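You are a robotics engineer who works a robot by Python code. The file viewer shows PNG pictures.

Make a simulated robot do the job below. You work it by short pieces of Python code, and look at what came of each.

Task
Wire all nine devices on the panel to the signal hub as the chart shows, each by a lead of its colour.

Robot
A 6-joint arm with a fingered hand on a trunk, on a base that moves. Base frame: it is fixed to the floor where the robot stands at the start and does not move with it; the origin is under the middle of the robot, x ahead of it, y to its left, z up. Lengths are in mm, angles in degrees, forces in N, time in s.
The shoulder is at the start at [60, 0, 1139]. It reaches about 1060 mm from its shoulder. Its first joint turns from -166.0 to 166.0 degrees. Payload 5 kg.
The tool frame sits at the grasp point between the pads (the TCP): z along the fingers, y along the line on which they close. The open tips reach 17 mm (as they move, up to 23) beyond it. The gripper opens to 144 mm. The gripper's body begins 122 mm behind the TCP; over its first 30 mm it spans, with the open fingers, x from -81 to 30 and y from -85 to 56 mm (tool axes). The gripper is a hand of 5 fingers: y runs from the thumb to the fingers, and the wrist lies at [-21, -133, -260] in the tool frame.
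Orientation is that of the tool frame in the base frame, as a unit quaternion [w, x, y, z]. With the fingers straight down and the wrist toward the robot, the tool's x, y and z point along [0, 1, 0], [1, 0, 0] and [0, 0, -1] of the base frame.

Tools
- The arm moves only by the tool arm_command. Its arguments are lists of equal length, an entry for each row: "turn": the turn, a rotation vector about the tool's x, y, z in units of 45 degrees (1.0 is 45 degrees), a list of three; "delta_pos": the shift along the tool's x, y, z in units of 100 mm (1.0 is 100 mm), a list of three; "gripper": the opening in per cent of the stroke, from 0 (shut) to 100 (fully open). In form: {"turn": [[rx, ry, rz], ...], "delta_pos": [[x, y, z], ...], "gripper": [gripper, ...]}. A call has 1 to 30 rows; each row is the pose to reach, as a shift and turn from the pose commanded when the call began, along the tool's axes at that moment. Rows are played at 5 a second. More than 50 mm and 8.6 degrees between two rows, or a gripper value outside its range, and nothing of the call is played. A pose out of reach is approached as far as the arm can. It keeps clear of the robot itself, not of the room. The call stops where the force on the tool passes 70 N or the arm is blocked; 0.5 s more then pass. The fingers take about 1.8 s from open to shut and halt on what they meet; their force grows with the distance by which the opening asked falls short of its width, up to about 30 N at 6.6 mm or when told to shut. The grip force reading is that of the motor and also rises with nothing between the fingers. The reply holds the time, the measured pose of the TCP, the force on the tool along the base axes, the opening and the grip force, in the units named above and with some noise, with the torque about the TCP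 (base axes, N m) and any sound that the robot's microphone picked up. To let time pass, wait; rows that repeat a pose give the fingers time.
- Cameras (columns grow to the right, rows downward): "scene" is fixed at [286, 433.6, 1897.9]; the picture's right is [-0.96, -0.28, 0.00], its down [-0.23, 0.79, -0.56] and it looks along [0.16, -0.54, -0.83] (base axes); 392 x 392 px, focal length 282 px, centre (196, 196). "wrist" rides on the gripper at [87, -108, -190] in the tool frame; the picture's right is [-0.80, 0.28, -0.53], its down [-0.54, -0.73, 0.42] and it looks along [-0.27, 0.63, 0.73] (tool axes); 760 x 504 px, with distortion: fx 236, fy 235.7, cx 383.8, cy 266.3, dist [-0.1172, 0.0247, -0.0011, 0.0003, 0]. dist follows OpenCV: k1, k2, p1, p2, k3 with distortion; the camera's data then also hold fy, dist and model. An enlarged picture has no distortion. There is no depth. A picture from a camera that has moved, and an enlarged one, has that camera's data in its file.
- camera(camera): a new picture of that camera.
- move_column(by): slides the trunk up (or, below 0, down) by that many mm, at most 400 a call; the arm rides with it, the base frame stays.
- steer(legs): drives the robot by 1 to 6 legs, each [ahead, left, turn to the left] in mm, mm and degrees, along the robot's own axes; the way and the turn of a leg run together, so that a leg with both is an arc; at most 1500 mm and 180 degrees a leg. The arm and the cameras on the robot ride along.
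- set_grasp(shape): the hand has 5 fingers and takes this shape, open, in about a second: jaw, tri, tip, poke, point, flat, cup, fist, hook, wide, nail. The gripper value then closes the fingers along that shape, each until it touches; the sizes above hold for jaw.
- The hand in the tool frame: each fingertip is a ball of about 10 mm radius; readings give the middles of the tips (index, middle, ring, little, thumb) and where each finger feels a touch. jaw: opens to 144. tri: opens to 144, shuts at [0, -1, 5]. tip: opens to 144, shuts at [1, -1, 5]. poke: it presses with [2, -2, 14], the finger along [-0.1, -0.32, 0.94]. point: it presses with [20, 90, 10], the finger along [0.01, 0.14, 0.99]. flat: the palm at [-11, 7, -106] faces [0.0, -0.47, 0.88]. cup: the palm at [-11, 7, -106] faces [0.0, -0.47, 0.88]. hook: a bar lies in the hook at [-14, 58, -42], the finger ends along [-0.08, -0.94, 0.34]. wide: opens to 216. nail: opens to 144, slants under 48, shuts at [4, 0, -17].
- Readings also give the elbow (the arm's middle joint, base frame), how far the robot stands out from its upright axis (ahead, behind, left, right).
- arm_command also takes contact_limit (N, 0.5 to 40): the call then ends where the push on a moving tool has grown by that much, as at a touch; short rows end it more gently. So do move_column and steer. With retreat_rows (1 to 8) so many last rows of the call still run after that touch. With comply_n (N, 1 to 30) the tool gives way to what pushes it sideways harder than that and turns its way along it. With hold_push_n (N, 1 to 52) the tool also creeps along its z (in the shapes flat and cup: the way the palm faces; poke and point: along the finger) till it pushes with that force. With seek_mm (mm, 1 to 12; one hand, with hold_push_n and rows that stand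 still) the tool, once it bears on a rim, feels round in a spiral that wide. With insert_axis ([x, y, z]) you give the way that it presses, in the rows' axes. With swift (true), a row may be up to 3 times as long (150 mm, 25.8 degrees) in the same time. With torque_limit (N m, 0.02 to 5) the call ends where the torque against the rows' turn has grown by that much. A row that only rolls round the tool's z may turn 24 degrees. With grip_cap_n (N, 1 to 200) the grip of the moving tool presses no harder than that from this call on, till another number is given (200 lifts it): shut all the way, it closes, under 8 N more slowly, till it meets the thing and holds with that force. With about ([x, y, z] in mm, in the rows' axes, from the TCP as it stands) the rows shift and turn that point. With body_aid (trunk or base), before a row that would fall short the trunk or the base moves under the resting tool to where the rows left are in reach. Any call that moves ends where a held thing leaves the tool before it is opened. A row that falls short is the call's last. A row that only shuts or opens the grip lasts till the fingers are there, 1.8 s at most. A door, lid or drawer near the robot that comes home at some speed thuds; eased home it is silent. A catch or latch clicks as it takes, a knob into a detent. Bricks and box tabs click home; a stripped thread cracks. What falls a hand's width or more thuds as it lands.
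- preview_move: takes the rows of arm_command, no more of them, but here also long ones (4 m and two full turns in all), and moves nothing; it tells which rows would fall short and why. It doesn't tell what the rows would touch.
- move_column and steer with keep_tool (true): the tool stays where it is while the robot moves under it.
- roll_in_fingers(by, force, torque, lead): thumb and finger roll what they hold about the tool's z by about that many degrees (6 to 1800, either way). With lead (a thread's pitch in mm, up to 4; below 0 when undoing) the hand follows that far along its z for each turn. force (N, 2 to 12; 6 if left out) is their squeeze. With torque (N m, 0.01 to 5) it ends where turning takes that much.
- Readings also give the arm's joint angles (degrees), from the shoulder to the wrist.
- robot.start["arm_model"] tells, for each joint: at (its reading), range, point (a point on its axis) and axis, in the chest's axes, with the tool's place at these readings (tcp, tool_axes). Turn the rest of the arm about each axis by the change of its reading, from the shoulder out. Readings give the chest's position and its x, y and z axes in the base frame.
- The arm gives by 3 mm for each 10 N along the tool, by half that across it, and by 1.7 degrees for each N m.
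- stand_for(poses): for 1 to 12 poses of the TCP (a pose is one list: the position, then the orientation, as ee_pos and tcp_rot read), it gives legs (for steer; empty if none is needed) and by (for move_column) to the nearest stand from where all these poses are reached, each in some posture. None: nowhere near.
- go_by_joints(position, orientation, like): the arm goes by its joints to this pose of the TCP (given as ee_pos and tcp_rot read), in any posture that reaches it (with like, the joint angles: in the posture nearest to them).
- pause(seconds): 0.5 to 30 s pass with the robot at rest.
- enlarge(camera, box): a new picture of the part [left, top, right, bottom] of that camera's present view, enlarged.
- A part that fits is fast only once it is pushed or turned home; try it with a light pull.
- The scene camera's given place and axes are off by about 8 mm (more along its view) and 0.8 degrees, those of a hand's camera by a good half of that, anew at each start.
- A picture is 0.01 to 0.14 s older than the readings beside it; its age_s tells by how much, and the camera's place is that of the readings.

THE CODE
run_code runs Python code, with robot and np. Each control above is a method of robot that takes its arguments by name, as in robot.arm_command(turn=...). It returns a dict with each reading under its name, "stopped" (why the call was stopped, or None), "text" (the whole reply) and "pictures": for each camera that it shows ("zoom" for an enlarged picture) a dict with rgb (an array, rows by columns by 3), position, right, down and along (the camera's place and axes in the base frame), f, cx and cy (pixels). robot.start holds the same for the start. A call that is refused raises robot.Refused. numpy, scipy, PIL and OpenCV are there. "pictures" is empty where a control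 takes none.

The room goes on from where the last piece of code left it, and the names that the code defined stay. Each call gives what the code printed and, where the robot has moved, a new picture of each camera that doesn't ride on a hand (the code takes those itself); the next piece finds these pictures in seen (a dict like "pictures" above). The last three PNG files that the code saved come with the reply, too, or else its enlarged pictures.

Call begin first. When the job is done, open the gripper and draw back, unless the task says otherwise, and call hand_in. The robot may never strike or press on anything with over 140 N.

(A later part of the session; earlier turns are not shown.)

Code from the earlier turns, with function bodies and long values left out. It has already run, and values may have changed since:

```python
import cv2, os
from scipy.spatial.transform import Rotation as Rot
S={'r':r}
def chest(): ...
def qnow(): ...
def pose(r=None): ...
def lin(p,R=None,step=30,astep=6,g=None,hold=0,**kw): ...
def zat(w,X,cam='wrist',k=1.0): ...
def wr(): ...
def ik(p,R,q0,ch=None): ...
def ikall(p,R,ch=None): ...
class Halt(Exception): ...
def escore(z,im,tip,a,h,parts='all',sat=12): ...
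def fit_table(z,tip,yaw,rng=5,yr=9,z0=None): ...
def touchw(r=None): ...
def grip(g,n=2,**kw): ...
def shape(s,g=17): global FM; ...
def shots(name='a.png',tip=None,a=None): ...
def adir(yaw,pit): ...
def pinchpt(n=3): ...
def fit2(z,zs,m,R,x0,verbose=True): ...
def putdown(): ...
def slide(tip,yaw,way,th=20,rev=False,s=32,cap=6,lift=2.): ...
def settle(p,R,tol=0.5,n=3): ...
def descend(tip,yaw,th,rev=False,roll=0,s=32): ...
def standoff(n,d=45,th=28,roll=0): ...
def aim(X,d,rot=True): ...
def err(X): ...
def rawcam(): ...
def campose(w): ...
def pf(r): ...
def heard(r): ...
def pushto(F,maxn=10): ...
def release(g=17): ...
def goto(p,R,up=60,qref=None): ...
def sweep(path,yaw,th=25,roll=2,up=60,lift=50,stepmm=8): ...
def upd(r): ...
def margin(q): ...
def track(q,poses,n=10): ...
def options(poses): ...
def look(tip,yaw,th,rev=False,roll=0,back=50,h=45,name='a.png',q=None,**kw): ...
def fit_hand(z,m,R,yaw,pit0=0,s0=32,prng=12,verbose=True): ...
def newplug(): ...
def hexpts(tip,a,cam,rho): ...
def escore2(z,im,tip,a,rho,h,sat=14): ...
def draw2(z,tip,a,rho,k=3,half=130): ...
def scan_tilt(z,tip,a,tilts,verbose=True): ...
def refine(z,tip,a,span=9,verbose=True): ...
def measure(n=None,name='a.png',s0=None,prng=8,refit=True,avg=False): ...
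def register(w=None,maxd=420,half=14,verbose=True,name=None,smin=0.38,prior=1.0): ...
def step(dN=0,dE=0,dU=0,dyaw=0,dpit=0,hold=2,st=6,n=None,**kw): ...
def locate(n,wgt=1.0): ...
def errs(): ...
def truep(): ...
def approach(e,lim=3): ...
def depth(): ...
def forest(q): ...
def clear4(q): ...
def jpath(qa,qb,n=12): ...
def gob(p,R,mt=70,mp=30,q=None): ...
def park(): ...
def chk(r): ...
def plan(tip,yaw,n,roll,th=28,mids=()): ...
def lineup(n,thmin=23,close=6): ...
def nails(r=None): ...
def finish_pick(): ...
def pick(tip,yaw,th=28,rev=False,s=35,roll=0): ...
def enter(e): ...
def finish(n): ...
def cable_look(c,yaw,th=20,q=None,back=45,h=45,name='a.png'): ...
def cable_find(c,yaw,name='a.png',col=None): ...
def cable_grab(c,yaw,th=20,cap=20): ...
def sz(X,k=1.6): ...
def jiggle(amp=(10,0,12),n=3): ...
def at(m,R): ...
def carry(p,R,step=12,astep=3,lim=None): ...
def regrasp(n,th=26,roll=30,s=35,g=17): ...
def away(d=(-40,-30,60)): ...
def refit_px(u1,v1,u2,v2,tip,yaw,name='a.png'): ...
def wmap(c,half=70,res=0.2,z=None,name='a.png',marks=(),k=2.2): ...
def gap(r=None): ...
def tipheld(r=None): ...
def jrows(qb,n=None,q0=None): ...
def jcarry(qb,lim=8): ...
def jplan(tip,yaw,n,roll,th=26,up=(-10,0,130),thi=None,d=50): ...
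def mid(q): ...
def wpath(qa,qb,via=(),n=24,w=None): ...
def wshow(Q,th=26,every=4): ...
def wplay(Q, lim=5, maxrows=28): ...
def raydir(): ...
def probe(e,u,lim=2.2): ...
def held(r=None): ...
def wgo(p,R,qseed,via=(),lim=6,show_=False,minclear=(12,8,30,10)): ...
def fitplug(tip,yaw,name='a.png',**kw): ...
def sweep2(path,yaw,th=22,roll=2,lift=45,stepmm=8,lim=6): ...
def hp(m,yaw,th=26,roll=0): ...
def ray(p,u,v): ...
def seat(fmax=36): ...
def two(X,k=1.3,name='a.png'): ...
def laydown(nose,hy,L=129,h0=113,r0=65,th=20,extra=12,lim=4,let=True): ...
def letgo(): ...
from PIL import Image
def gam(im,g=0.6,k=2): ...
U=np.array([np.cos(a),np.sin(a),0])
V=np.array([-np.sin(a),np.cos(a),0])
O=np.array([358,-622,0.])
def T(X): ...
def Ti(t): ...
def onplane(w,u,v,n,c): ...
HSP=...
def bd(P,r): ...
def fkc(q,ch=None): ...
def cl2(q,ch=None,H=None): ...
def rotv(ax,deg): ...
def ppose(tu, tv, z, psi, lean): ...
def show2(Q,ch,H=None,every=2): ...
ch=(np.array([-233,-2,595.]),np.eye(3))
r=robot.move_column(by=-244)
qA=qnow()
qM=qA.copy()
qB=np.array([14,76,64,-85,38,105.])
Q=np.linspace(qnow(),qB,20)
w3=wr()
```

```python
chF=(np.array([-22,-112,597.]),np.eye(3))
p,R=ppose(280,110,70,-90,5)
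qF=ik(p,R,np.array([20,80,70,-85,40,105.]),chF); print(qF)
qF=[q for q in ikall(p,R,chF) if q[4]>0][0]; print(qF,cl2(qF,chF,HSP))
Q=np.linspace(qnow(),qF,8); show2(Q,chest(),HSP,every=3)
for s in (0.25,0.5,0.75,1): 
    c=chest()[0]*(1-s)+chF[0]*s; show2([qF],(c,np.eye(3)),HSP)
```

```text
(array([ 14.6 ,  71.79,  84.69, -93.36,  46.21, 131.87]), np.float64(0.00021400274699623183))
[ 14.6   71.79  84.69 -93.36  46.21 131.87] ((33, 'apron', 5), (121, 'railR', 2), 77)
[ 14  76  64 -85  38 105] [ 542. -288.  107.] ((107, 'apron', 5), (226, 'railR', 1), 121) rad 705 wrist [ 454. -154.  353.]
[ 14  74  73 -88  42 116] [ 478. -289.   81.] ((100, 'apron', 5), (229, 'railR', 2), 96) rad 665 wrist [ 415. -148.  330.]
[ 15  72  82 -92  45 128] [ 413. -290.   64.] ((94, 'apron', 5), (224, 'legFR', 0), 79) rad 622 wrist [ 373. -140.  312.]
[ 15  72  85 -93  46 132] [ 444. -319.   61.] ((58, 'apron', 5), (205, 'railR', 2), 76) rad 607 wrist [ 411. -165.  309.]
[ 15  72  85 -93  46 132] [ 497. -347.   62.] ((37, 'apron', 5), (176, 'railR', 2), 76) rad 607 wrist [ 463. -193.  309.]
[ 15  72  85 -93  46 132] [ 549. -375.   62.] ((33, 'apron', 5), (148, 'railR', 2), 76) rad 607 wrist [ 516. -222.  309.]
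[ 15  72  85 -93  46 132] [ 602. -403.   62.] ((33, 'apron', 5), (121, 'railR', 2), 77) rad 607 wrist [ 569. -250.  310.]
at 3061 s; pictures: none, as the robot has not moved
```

```python
chF=(np.array([-52,-142,597.]),np.eye(3))
qF=[q for q in ikall(p,R,chF) if q[4]>0][0]; print(qF,cl2(qF,chF,HSP))
r=robot.set_grasp(shape='point'); upd(r); print(r['fingertips'],r['gripper_width'],S['g'])
Q=np.linspace(qnow(),qF,10); show2(Q,chest(),HSP,every=3)
wplay(Q,lim=8)
r=robot.steer(legs=[[185,-143,0]],contact_limit=10); upd(r); print(r['stopped'],r['robot x, y, heading'],r['ee_pos'],cl2(qnow(),None,HSP),r['fingertips'])
w4=wr(); gam(w4['rgb'],0.65).save('a.png')
```

```text
[ 10.92  73.75  79.44 -87.44  48.83 126.71] ((45, 'apron', 5), (121, 'railR', 2), 77)
[[19.1, 89.7, 0.3], [-13.9, -11.5, -74.6], [-36.8, -15.0, -86.2], [-55.1, -15.6, -89.4], [26.6, 47.5, -38.2]] 0.0 17
[ 14  76  64 -85  38 104] [ 542. -287.  108.] ((106, 'apron', 5), (227, 'railR', 1), 122) rad 705 wrist [ 455. -154.  354.]
[ 13  75  69 -86  42 112] [ 503. -276.   88.] ((102, 'apron', 5), (239, 'railR', 2), 103) rad 682 wrist [ 434. -137.  336.]
[ 12  74  74 -87  45 119] [ 463. -267.   72.] ((98, 'apron', 5), (251, 'railR', 2), 87) rad 657 wrist [ 412. -122.  321.]
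[ 11  74  79 -87  49 127] [ 420. -260.   60.] ((94, 'apron', 5), (253, 'legFR', 0), 74) rad 630 wrist [ 388. -106.  308.]
q [ 11.   74.   79.  -87.1  48.7 126.7]
None [-46.5, -143.3, 0.1] [606.6, -406.6, 59.2] ((47, 'apron', 5), (120, 'railR', 3), 74) [[20.1, 88.9, -0.6], [-13.8, -9.8, -81.5], [-34.5, -14.4, -88.6], [-53.2, -14.6, -94.7], [24.8, 42.2, -38.6]]
at 3074 s; pictures: scene, a.png
```

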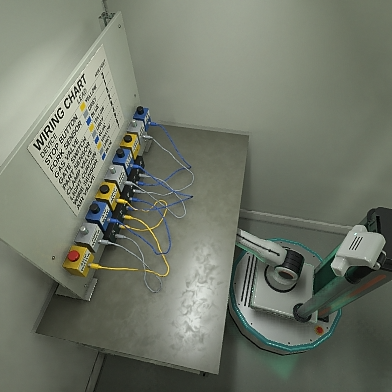

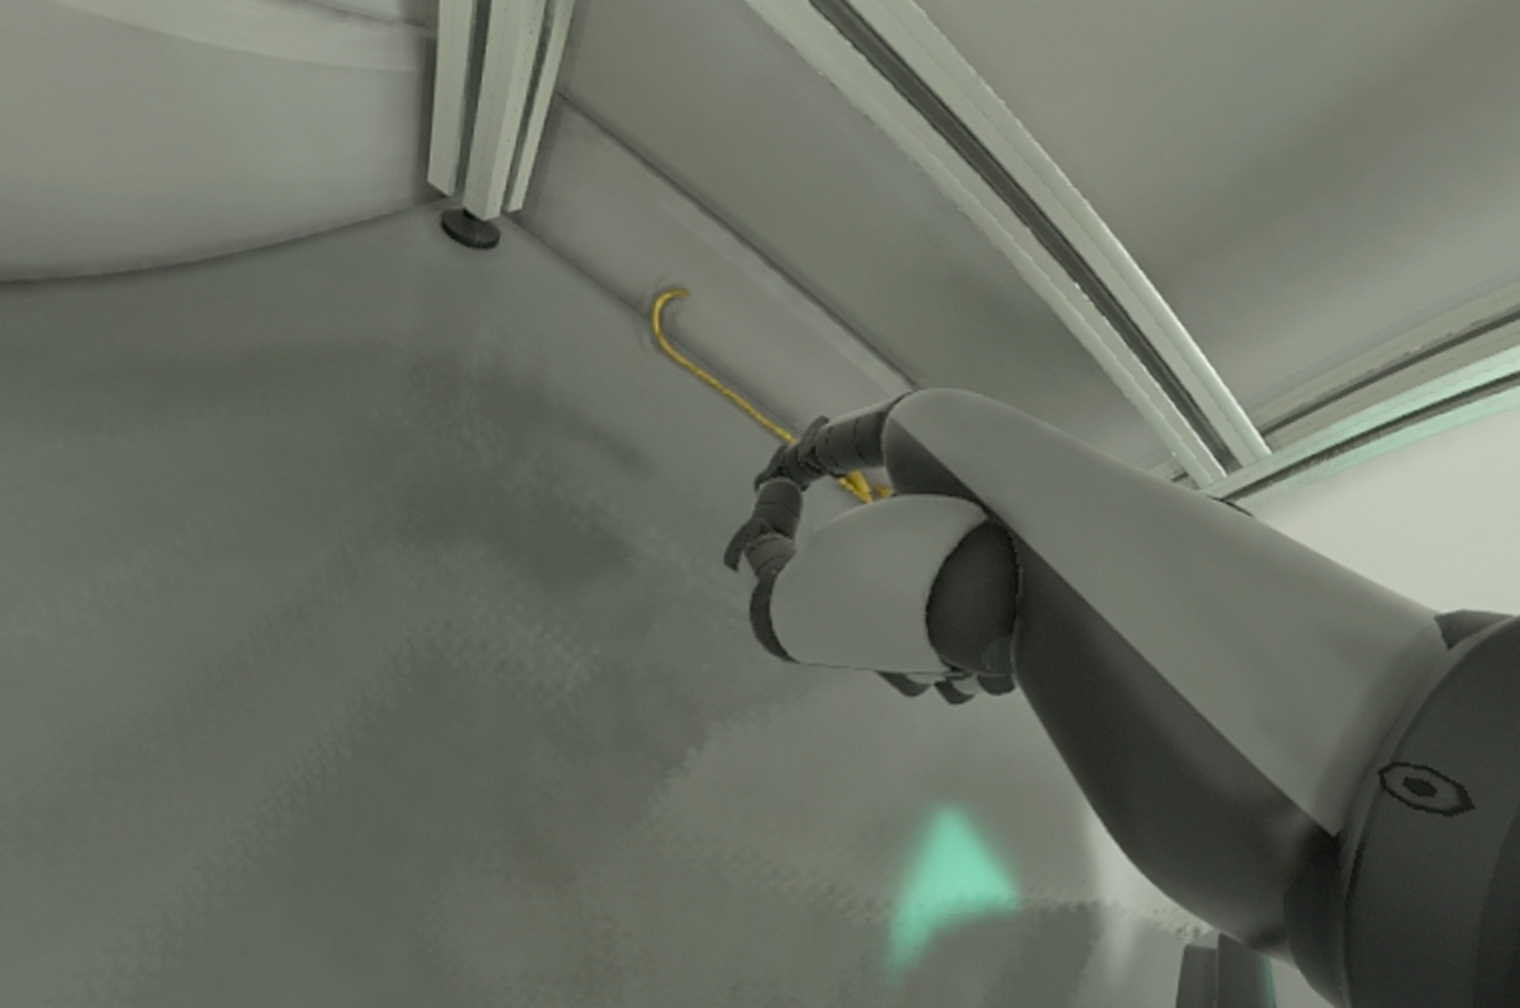

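```python
def fmove(p,R,H=None,lim=6,n=6,step=20,minc=(20,5),show=False):
    p0,R0=pose(); q=qnow(); worst=[999,999]
    rv=Rot.from_matrix(R0.T@R).as_rotvec()
    for s in np.linspace(0,1,n+1)[1:]:
        q,err=ik(p0+(p-p0)*s,R0@Rot.from_rotvec(rv*s).as_matrix(),q)
        c=cl2(q,None,H)
        if show or err>1 or c[0][0]<minc[0] or c[1][0]<minc[1]: print(np.round(q),c,err)
        if err>1 or c[0][0]<minc[0] or c[1][0]<minc[1]: raise Halt('clearance')
    if lim is None: return lin(p,R,step=step)
    return lin(p,R,step=step,contact_limit=lim)
def fmap(w,u0,u1,v0,v1,res=0.4,z=2.5,name='a.png',g=0.6,marks=()):
    # picture: up = +u (away from robot), left = +v
    us=np.arange(u1,u0,-res); vs=np.arange(v1,v0,-res)
    VV,UU=np.meshgrid(vs,us)
    X=O+UU[...,None]*U+VV[...,None]*V+np.array([0,0,z])
    d=X-np.array(w['position']); x=d@np.array(w['right']); y=d@np.array(w['down']); zz=d@np.array(w['along'])
    x=x/zz;y=y/zz
    if w.get('dist') is not None:
        k1,k2,p1,p2,k3=w['dist']; r2=x*x+y*y; f=1+k1*r2+k2*r2*r2+k3*r2**3
        x,y=x*f+2*p1*x*y+p2*(r2+2*x*x),y*f+p1*(r2+2*y*y)+2*p2*x*y
    mu=(w['f']*x+w['cx']).astype(np.float32); mv=(w.get('fy',w['f'])*y+w['cy']).astype(np.float32); mu[zz<=0]=-10
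    im=cv2.remap(np.ascontiguousarray(w['rgb']),mu,mv,cv2.INTER_CUBIC)
    im=np.clip((im/255.)**g*255,0,255).astype(np.uint8)
    for u in range(int(np.ceil(u0/50))*50,int(u1),50):
        cv2.putText(im,str(u),(2,int((u1-u)/res)+4),cv2.FONT_HERSHEY_SIMPLEX,0.45,(255,255,255),1)
        for v in range(int(np.ceil(v0/50))*50,int(v1),50):
            cv2.drawMarker(im,(int((v1-v)/res),int((u1-u)/res)),(255,60,60),cv2.MARKER_CROSS,7,1)
    for v in range(int(np.ceil(v0/50))*50,int(v1),50): cv2.putText(im,str(v),(int((v1-v)/res)-10,im.shape[0]-4),cv2.FONT_HERSHEY_SIMPLEX,0.45,(255,255,255),1)
    for m_ in marks: cv2.drawMarker(im,(int((v1-m_[1])/res),int((u1-m_[0])/res)),(0,255,255),cv2.MARKER_TILTED_CROSS,9,1)
    S['fm']=(u1,v1,res)
    if name: Image.fromarray(im).save(name)
    return im
p,R=ppose(90,100,70,-90,5)
fmove(p,R,HSP,lim=None)
w5=wr(); gam(w5['rgb'],0.65).save('b.png')
print(w5.keys(), T(w5['position']))
fmap(w5,-30,600,-120,120,res=0.6)
```

```text
[ 13.  69.  93. -98.  46. 140.] ((17, 'apron', 5), (117, 'railR', 3), 75) 0.003794781548536096
Traceback (most recent call last):
  File "code301", line 34, in <module>
    fmove(p,R,HSP,lim=None)
    ~~~~~^^^^^^^^^^^^^^^^^^
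  File "code301", line 8, in fmove
    if err>1 or c[0][0]<minc[0] or c[1][0]<minc[1]: raise Halt('clearance')
                                                    ^^^^^^^^^^^^^^^^^^^^^^^
Halt: clearance
at 3074 s; pictures: none, as the robot has not moved
```

```python
r=robot.steer(legs=[[-170,-10,0]]); upd(r); print(r['stopped'],r['robot x, y, heading'],r['ee_pos'],cl2(qnow(),None,HSP))
w5=wr(); gam(w5['rgb'],0.65).save('b.png')
print(w5.keys(), T(w5['position']))
_=fmap(w5,-30,600,-120,120,res=0.6)
```

```text
None [-218.4, -156.9, -0.0] [435.8, -417.2, 60.4] ((94, 'apron', 5), (118, 'legFR', 0), 73)
dict_keys(['position', 'right', 'down', 'along', 'f', 'cx', 'cy', 'fy', 'dist', 'model', 'age_s', 'rgb']) [174.83 314.09 235.44]
at 3075 s; pictures: scene, b.png, a.png
```

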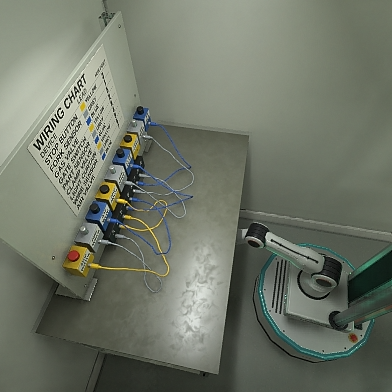

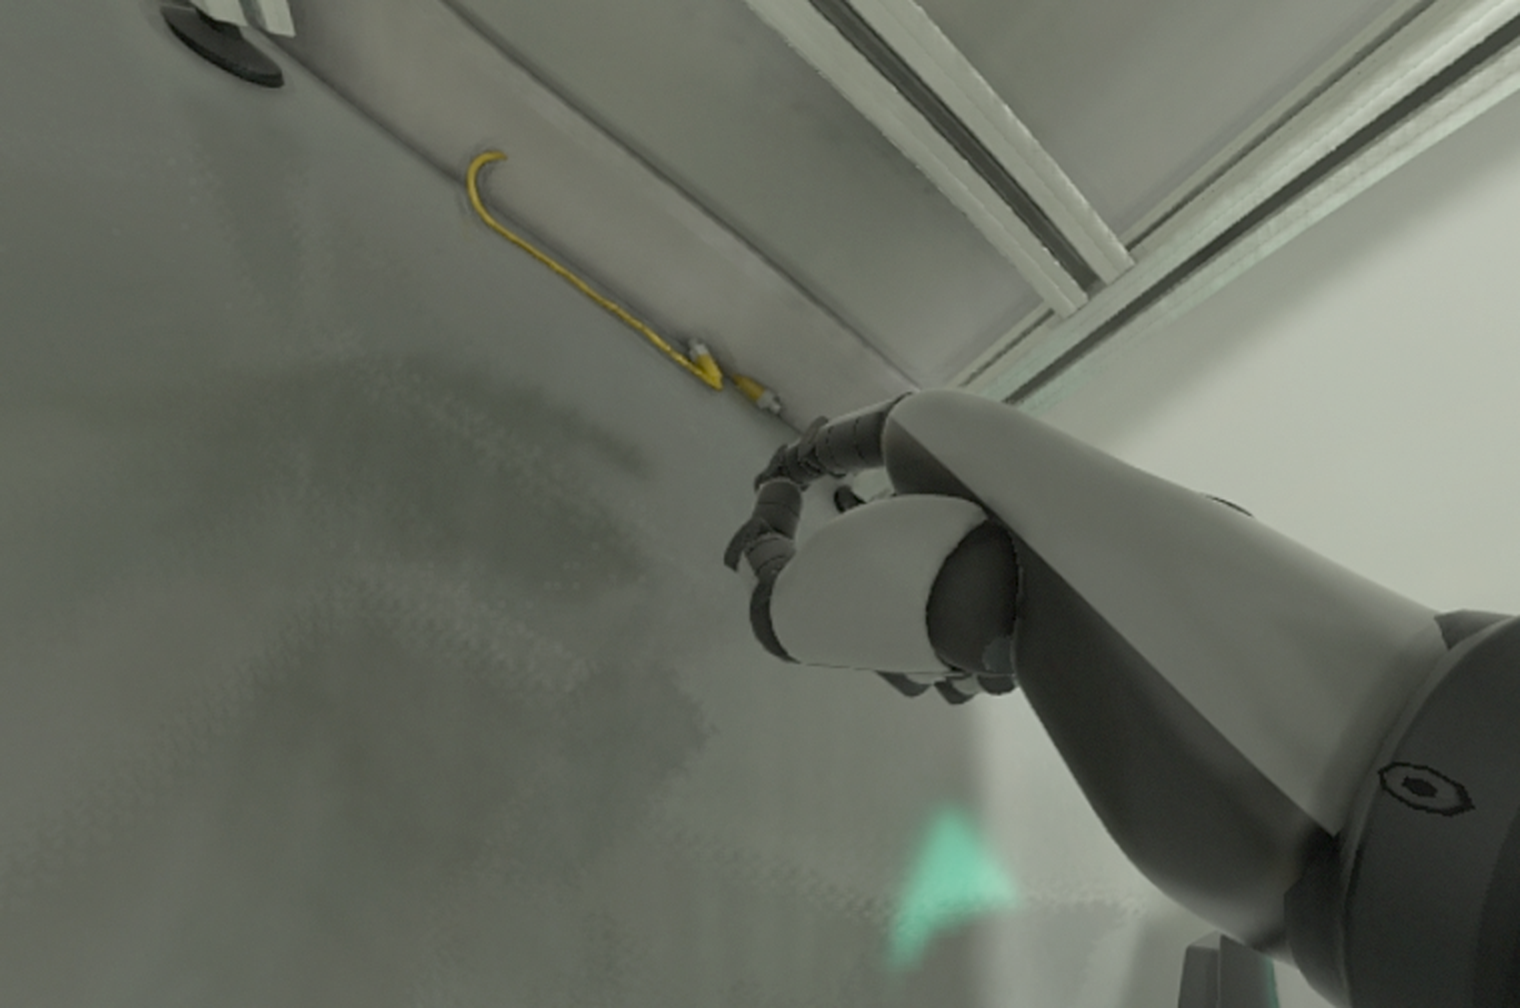

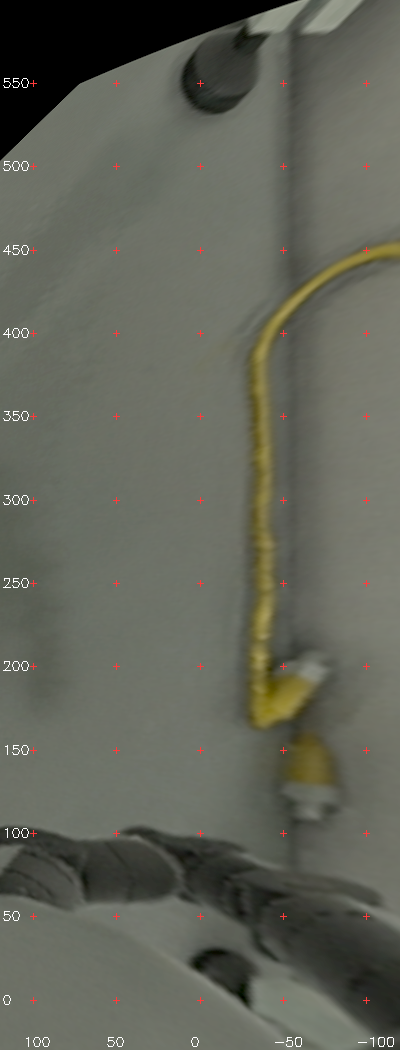

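```python
r=robot.steer(legs=[[170,5,0]]); upd(r); print(r['stopped'],r['robot x, y, heading'],r['ee_pos'],cl2(qnow(),None,HSP))
def ftip():
    r=S['r']; p,R=pose(); return T(p+R@np.array(r['fingertips'][0]))
p,R=ppose(290,10,28,-90,8)
fmove(p,R,HSP,lim=None)
print(ftip())
p,R=ppose(290,10,2,-90,8)
r=lin(p,R,step=2,contact_limit=2.0)
print(r['stopped'],ftip(),r['contact_force'],r.get('touch'))
zf=ftip()[2]
p,R=ppose(290,10,zf+14,-90,8); lin(p,R,step=5)
w6=wr(); gam(w6['rgb'],0.65).save('b.png')
_=fmap(w6,100,600,-120,120,res=0.5,marks=[ftip()])
```

```text
None [-52.6, -148.5, -0.2] [602.0, -414.7, 60.3] ((47, 'apron', 5), (112, 'railR', 3), 74)
[288.19  12.28  27.32]
STOPPED: stopped in row 12: the force on the tool changed by as much as was asked; the commanded po
stopped in row 12: the force on the tool changed by as much as was asked; the commanded pose now lies on the row's line, as far along as the tool got [290.32   9.48   8.57] [-0.3, -0.4, 1.2] [[18.8, 88.4, 7.5], None, None, None, None]
at 3083 s; pictures: scene, b.png, a.png
```

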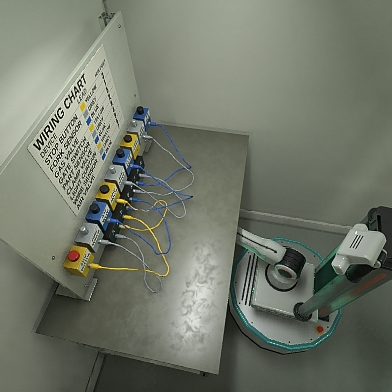

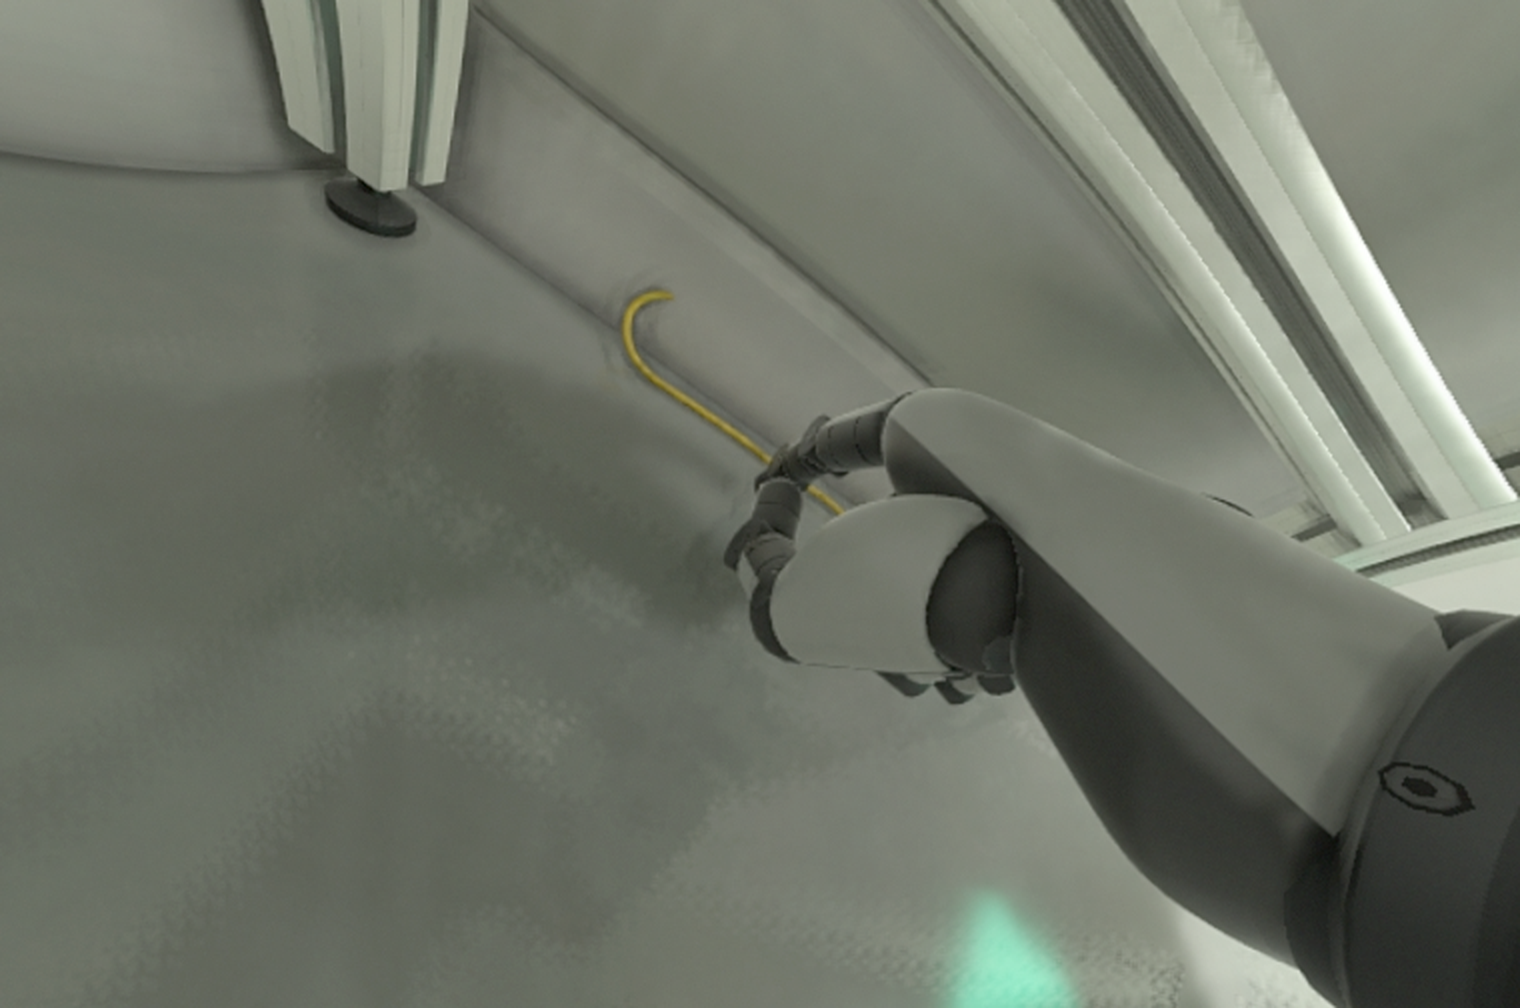

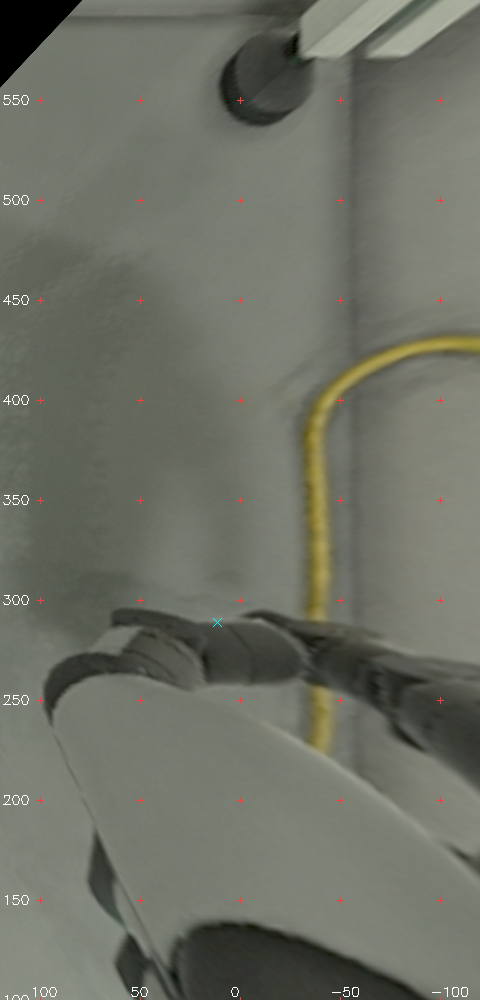

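```python
p,R=ppose(290,-49,zf+14,-90,8)
r=lin(p,R,step=4,contact_limit=2.0); print(r['stopped'],ftip(),r['contact_force'],r.get('touch'))
t=ftip()
if r['stopped'] is None:
    p,R=ppose(290,-49,zf-2,-90,8)
    r=lin(p,R,step=1.5,contact_limit=2.0); print(r['stopped'],ftip(),r['contact_force'],r.get('touch'))
w7=wr(); z=zat(w7,Ti(ftip()),k=1.0)
print(type(z))
gam(z['rgb'] if isinstance(z,dict) else z,0.65).save('a.png')
```

```text
None [289.13 -47.95  21.69] [0.5, 0.1, 0.5] None
STOPPED: stopped in row 11: the force on the tool changed by as much as was asked; the commanded po
stopped in row 11: the force on the tool changed by as much as was asked; the commanded pose now lies on the row's line, as far along as the tool got [290.62 -48.88   8.59] [0.5, 1.2, 1.9] [[19.0, 88.2, 8.5], None, None, None, None]
<class 'dict'>
at 3089 s; pictures: scene, a.png
```

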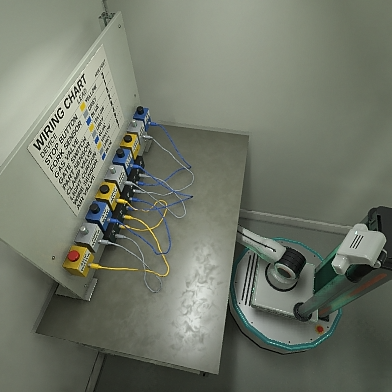

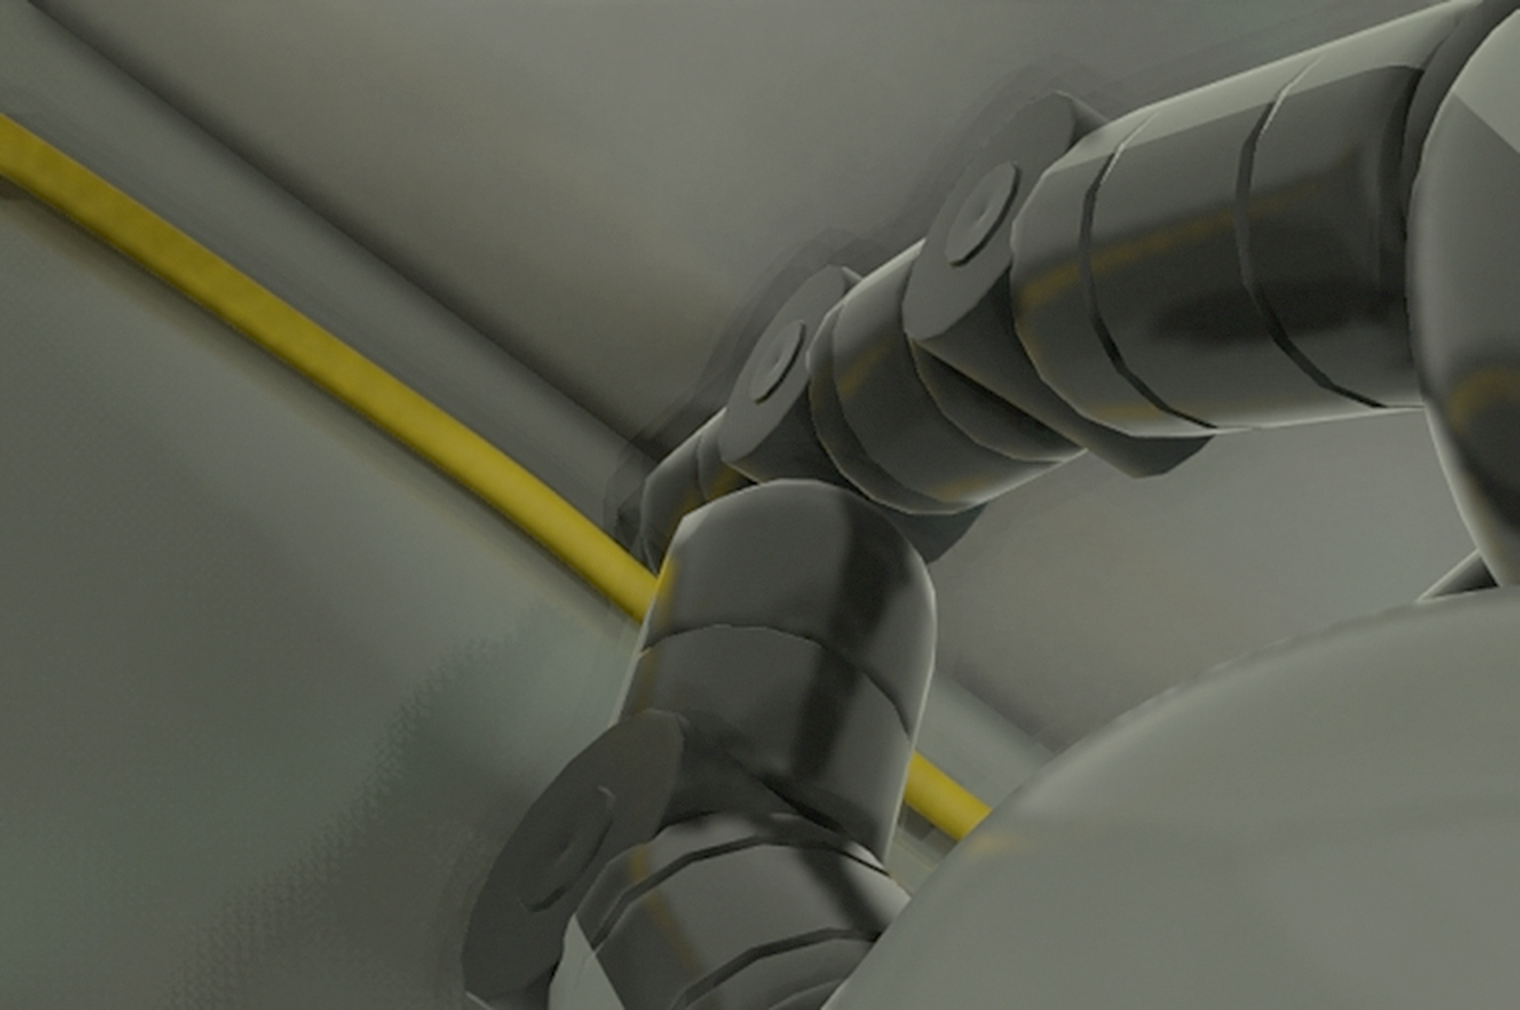

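```python
p,R=ppose(290,-49,zf+0.8,-90,8); lin(p,R,step=2)
p,R=ppose(300,40,zf+0.8,-90,8)
r=fmove(p,R,HSP,lim=5,step=6,minc=(20,-20)); print(r['stopped'],ftip(),r['contact_force'],r.get('touch'))
w8=wr(); gam(w8['rgb'],0.65).save('b.png')
_=fmap(w8,100,600,-120,200,res=0.5,marks=[ftip()])
```

```text
None [300.94  39.88  11.23] [-0.1, -0.9, 0.6] None
at 3094 s; pictures: scene, b.png, a.png
```

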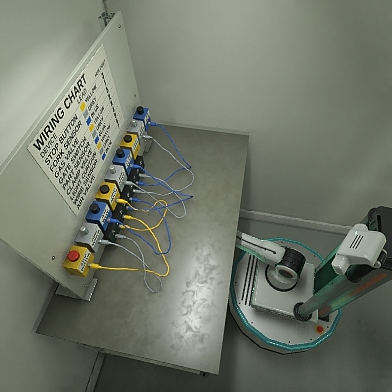

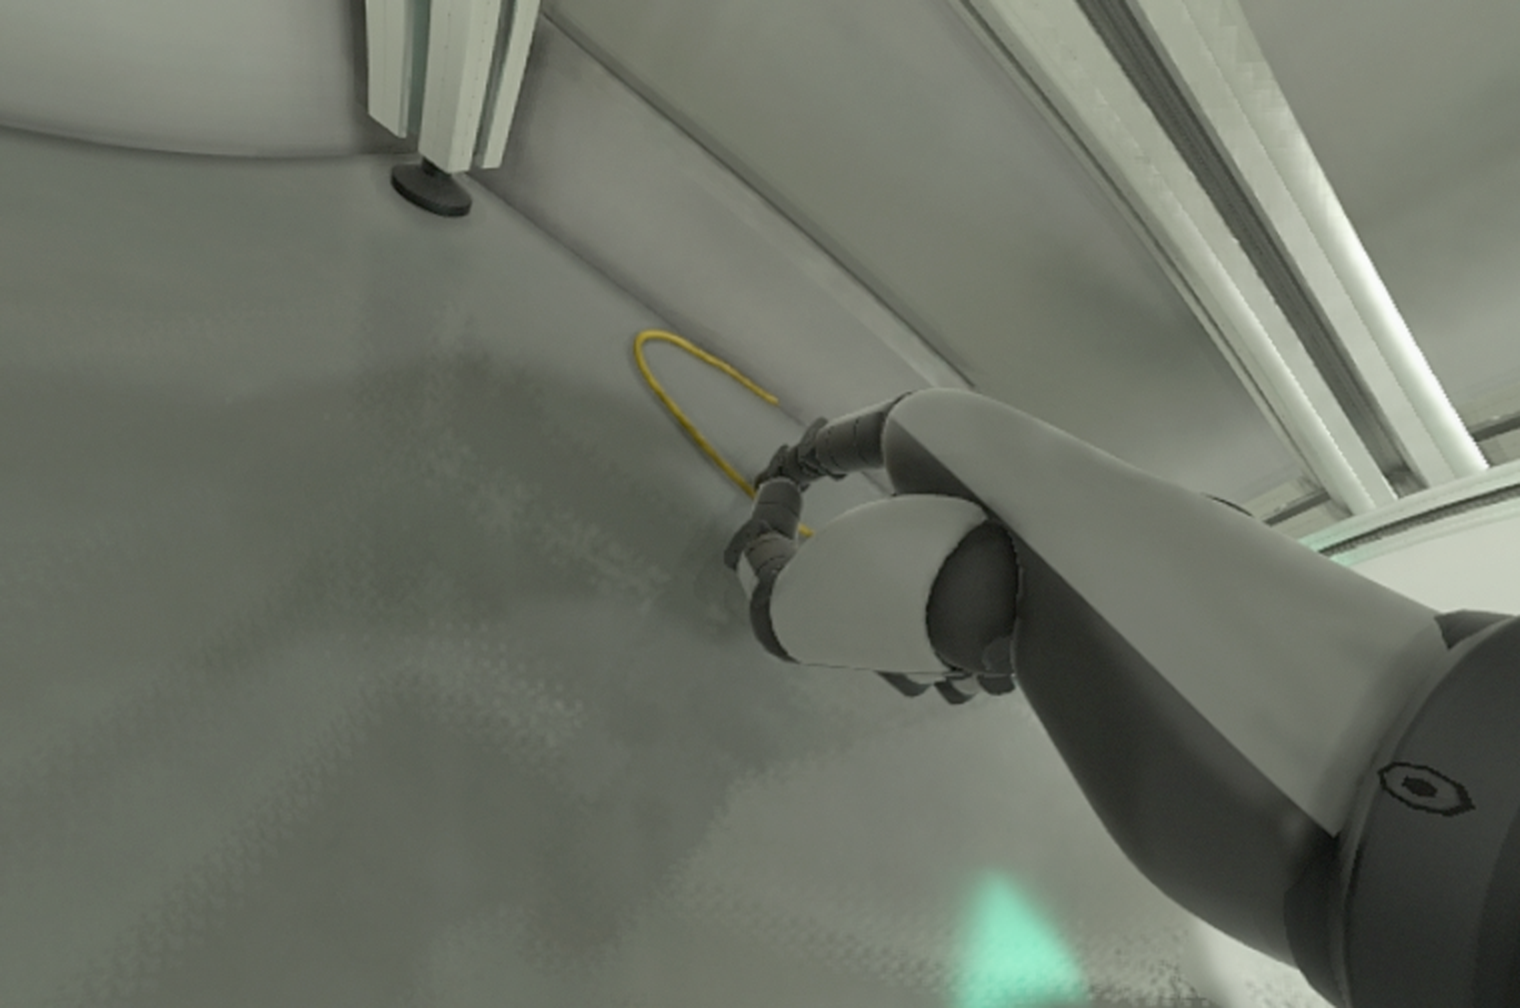

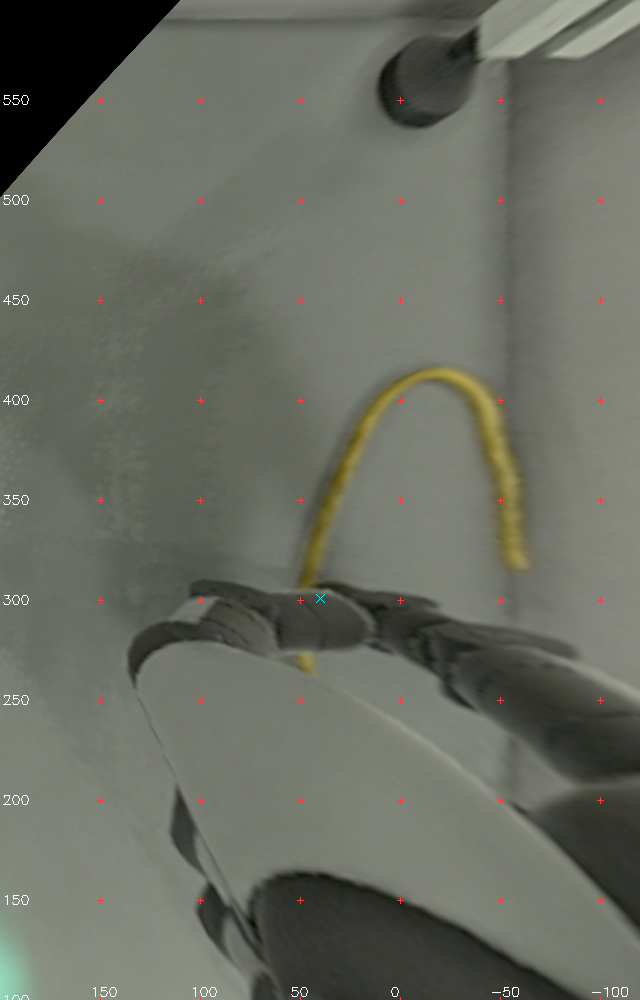

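```python
p,R=ppose(302,40,zf-0.3,-90,8); lin(p,R,step=2); print(ftip())
p,R=ppose(320,170,zf-0.3,-90,8)
r=fmove(p,R,HSP,lim=6,step=6,minc=(20,-20)); print(r['stopped'],ftip(),r['contact_force'],r.get('touch'),cl2(qnow(),None,HSP))
w8=wr(); gam(w8['rgb'],0.65).save('b.png')
_=fmap(w8,100,600,-120,300,res=0.5,marks=[ftip()])
```

```text
[300.66  40.21   9.78]
None [319.38 170.24   8.76] [-0.1, -2.7, 4.6] None ((128, 'apron', 4), (127, 'railB', 14), 7)
at 3100 s; pictures: scene, b.png, a.png
```

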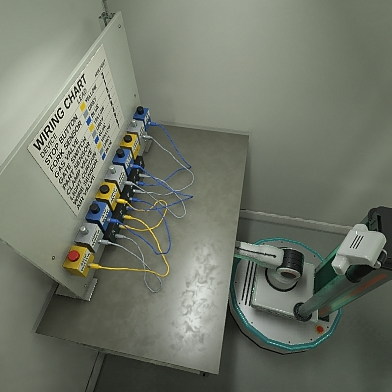

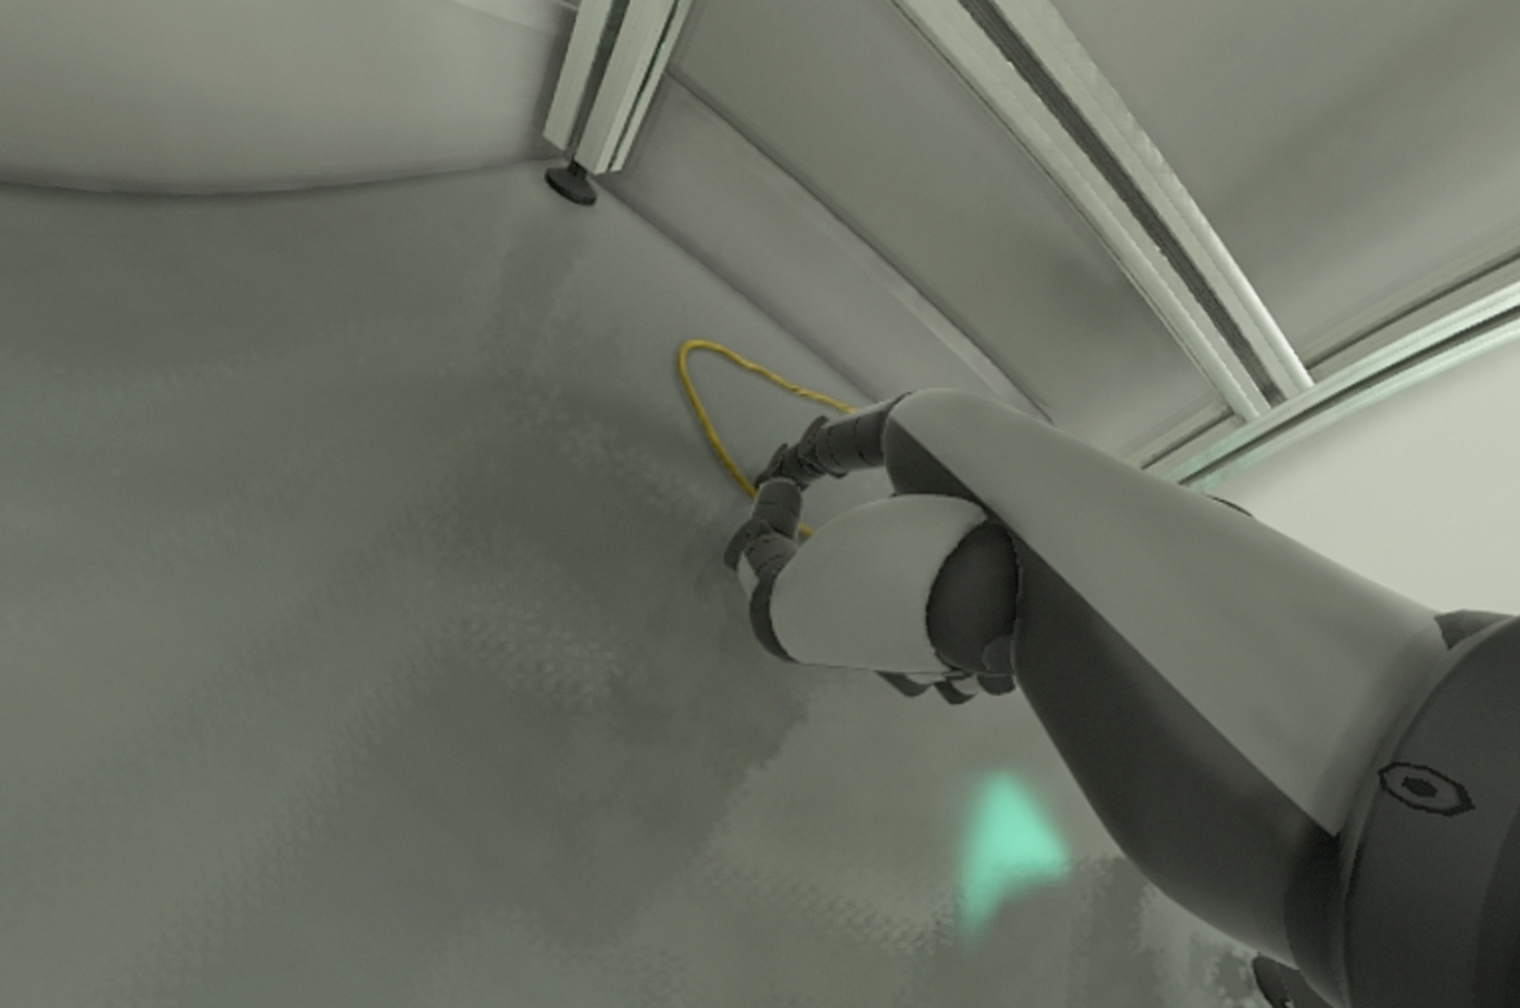

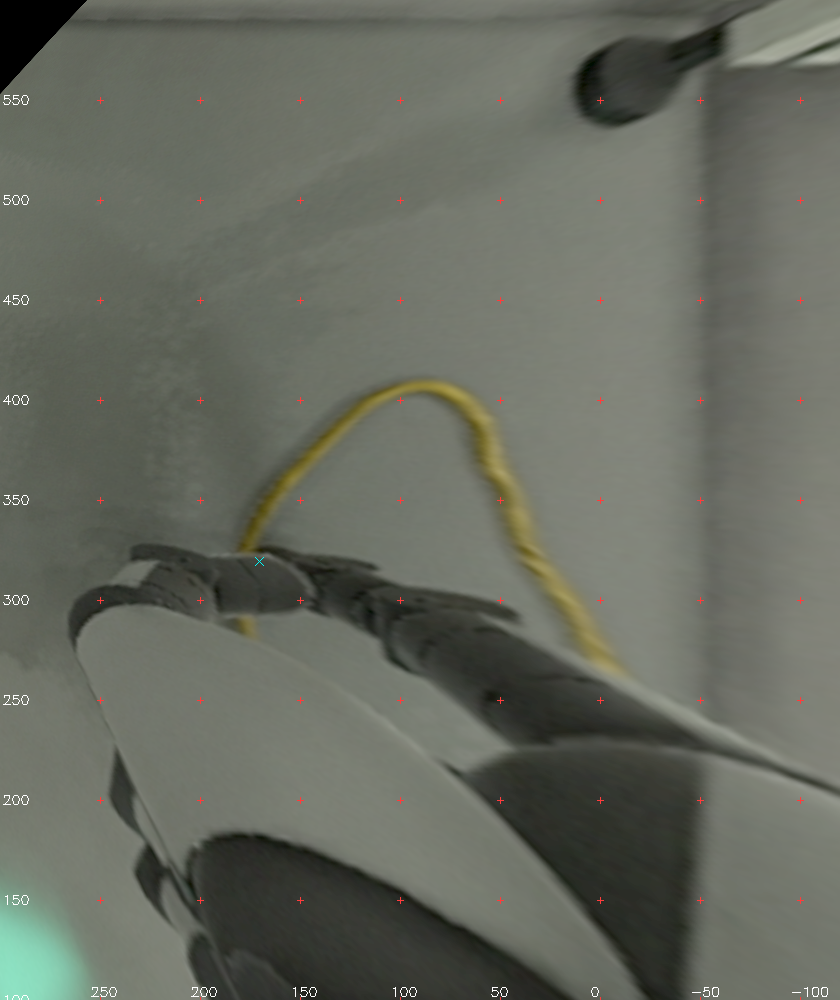

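```python
p,R=ppose(320,160,zf+15,-90,8); lin(p,R,step=5)
p,R=ppose(320,200,80,-90,8); fmove(p,R,HSP,lim=None)
r=robot.steer(legs=[[-200,0,0]]); upd(r); print(r['stopped'],r['robot x, y, heading'],r['ee_pos'],cl2(qnow(),None,HSP),qnow())
w9=wr(); gam(w9['rgb'],0.65).save('b.png')
_=fmap(w9,50,600,-120,300,res=0.55)
```

```text
None [-249.5, -146.2, -0.5] [435.3, -311.8, 66.0] ((115, 'apron', 5), (209, 'legFR', 0), 78) [ -0.6  76.3  73.7 -81.9  58.8 123.7]
at 3104 s; pictures: scene, b.png, a.png
```

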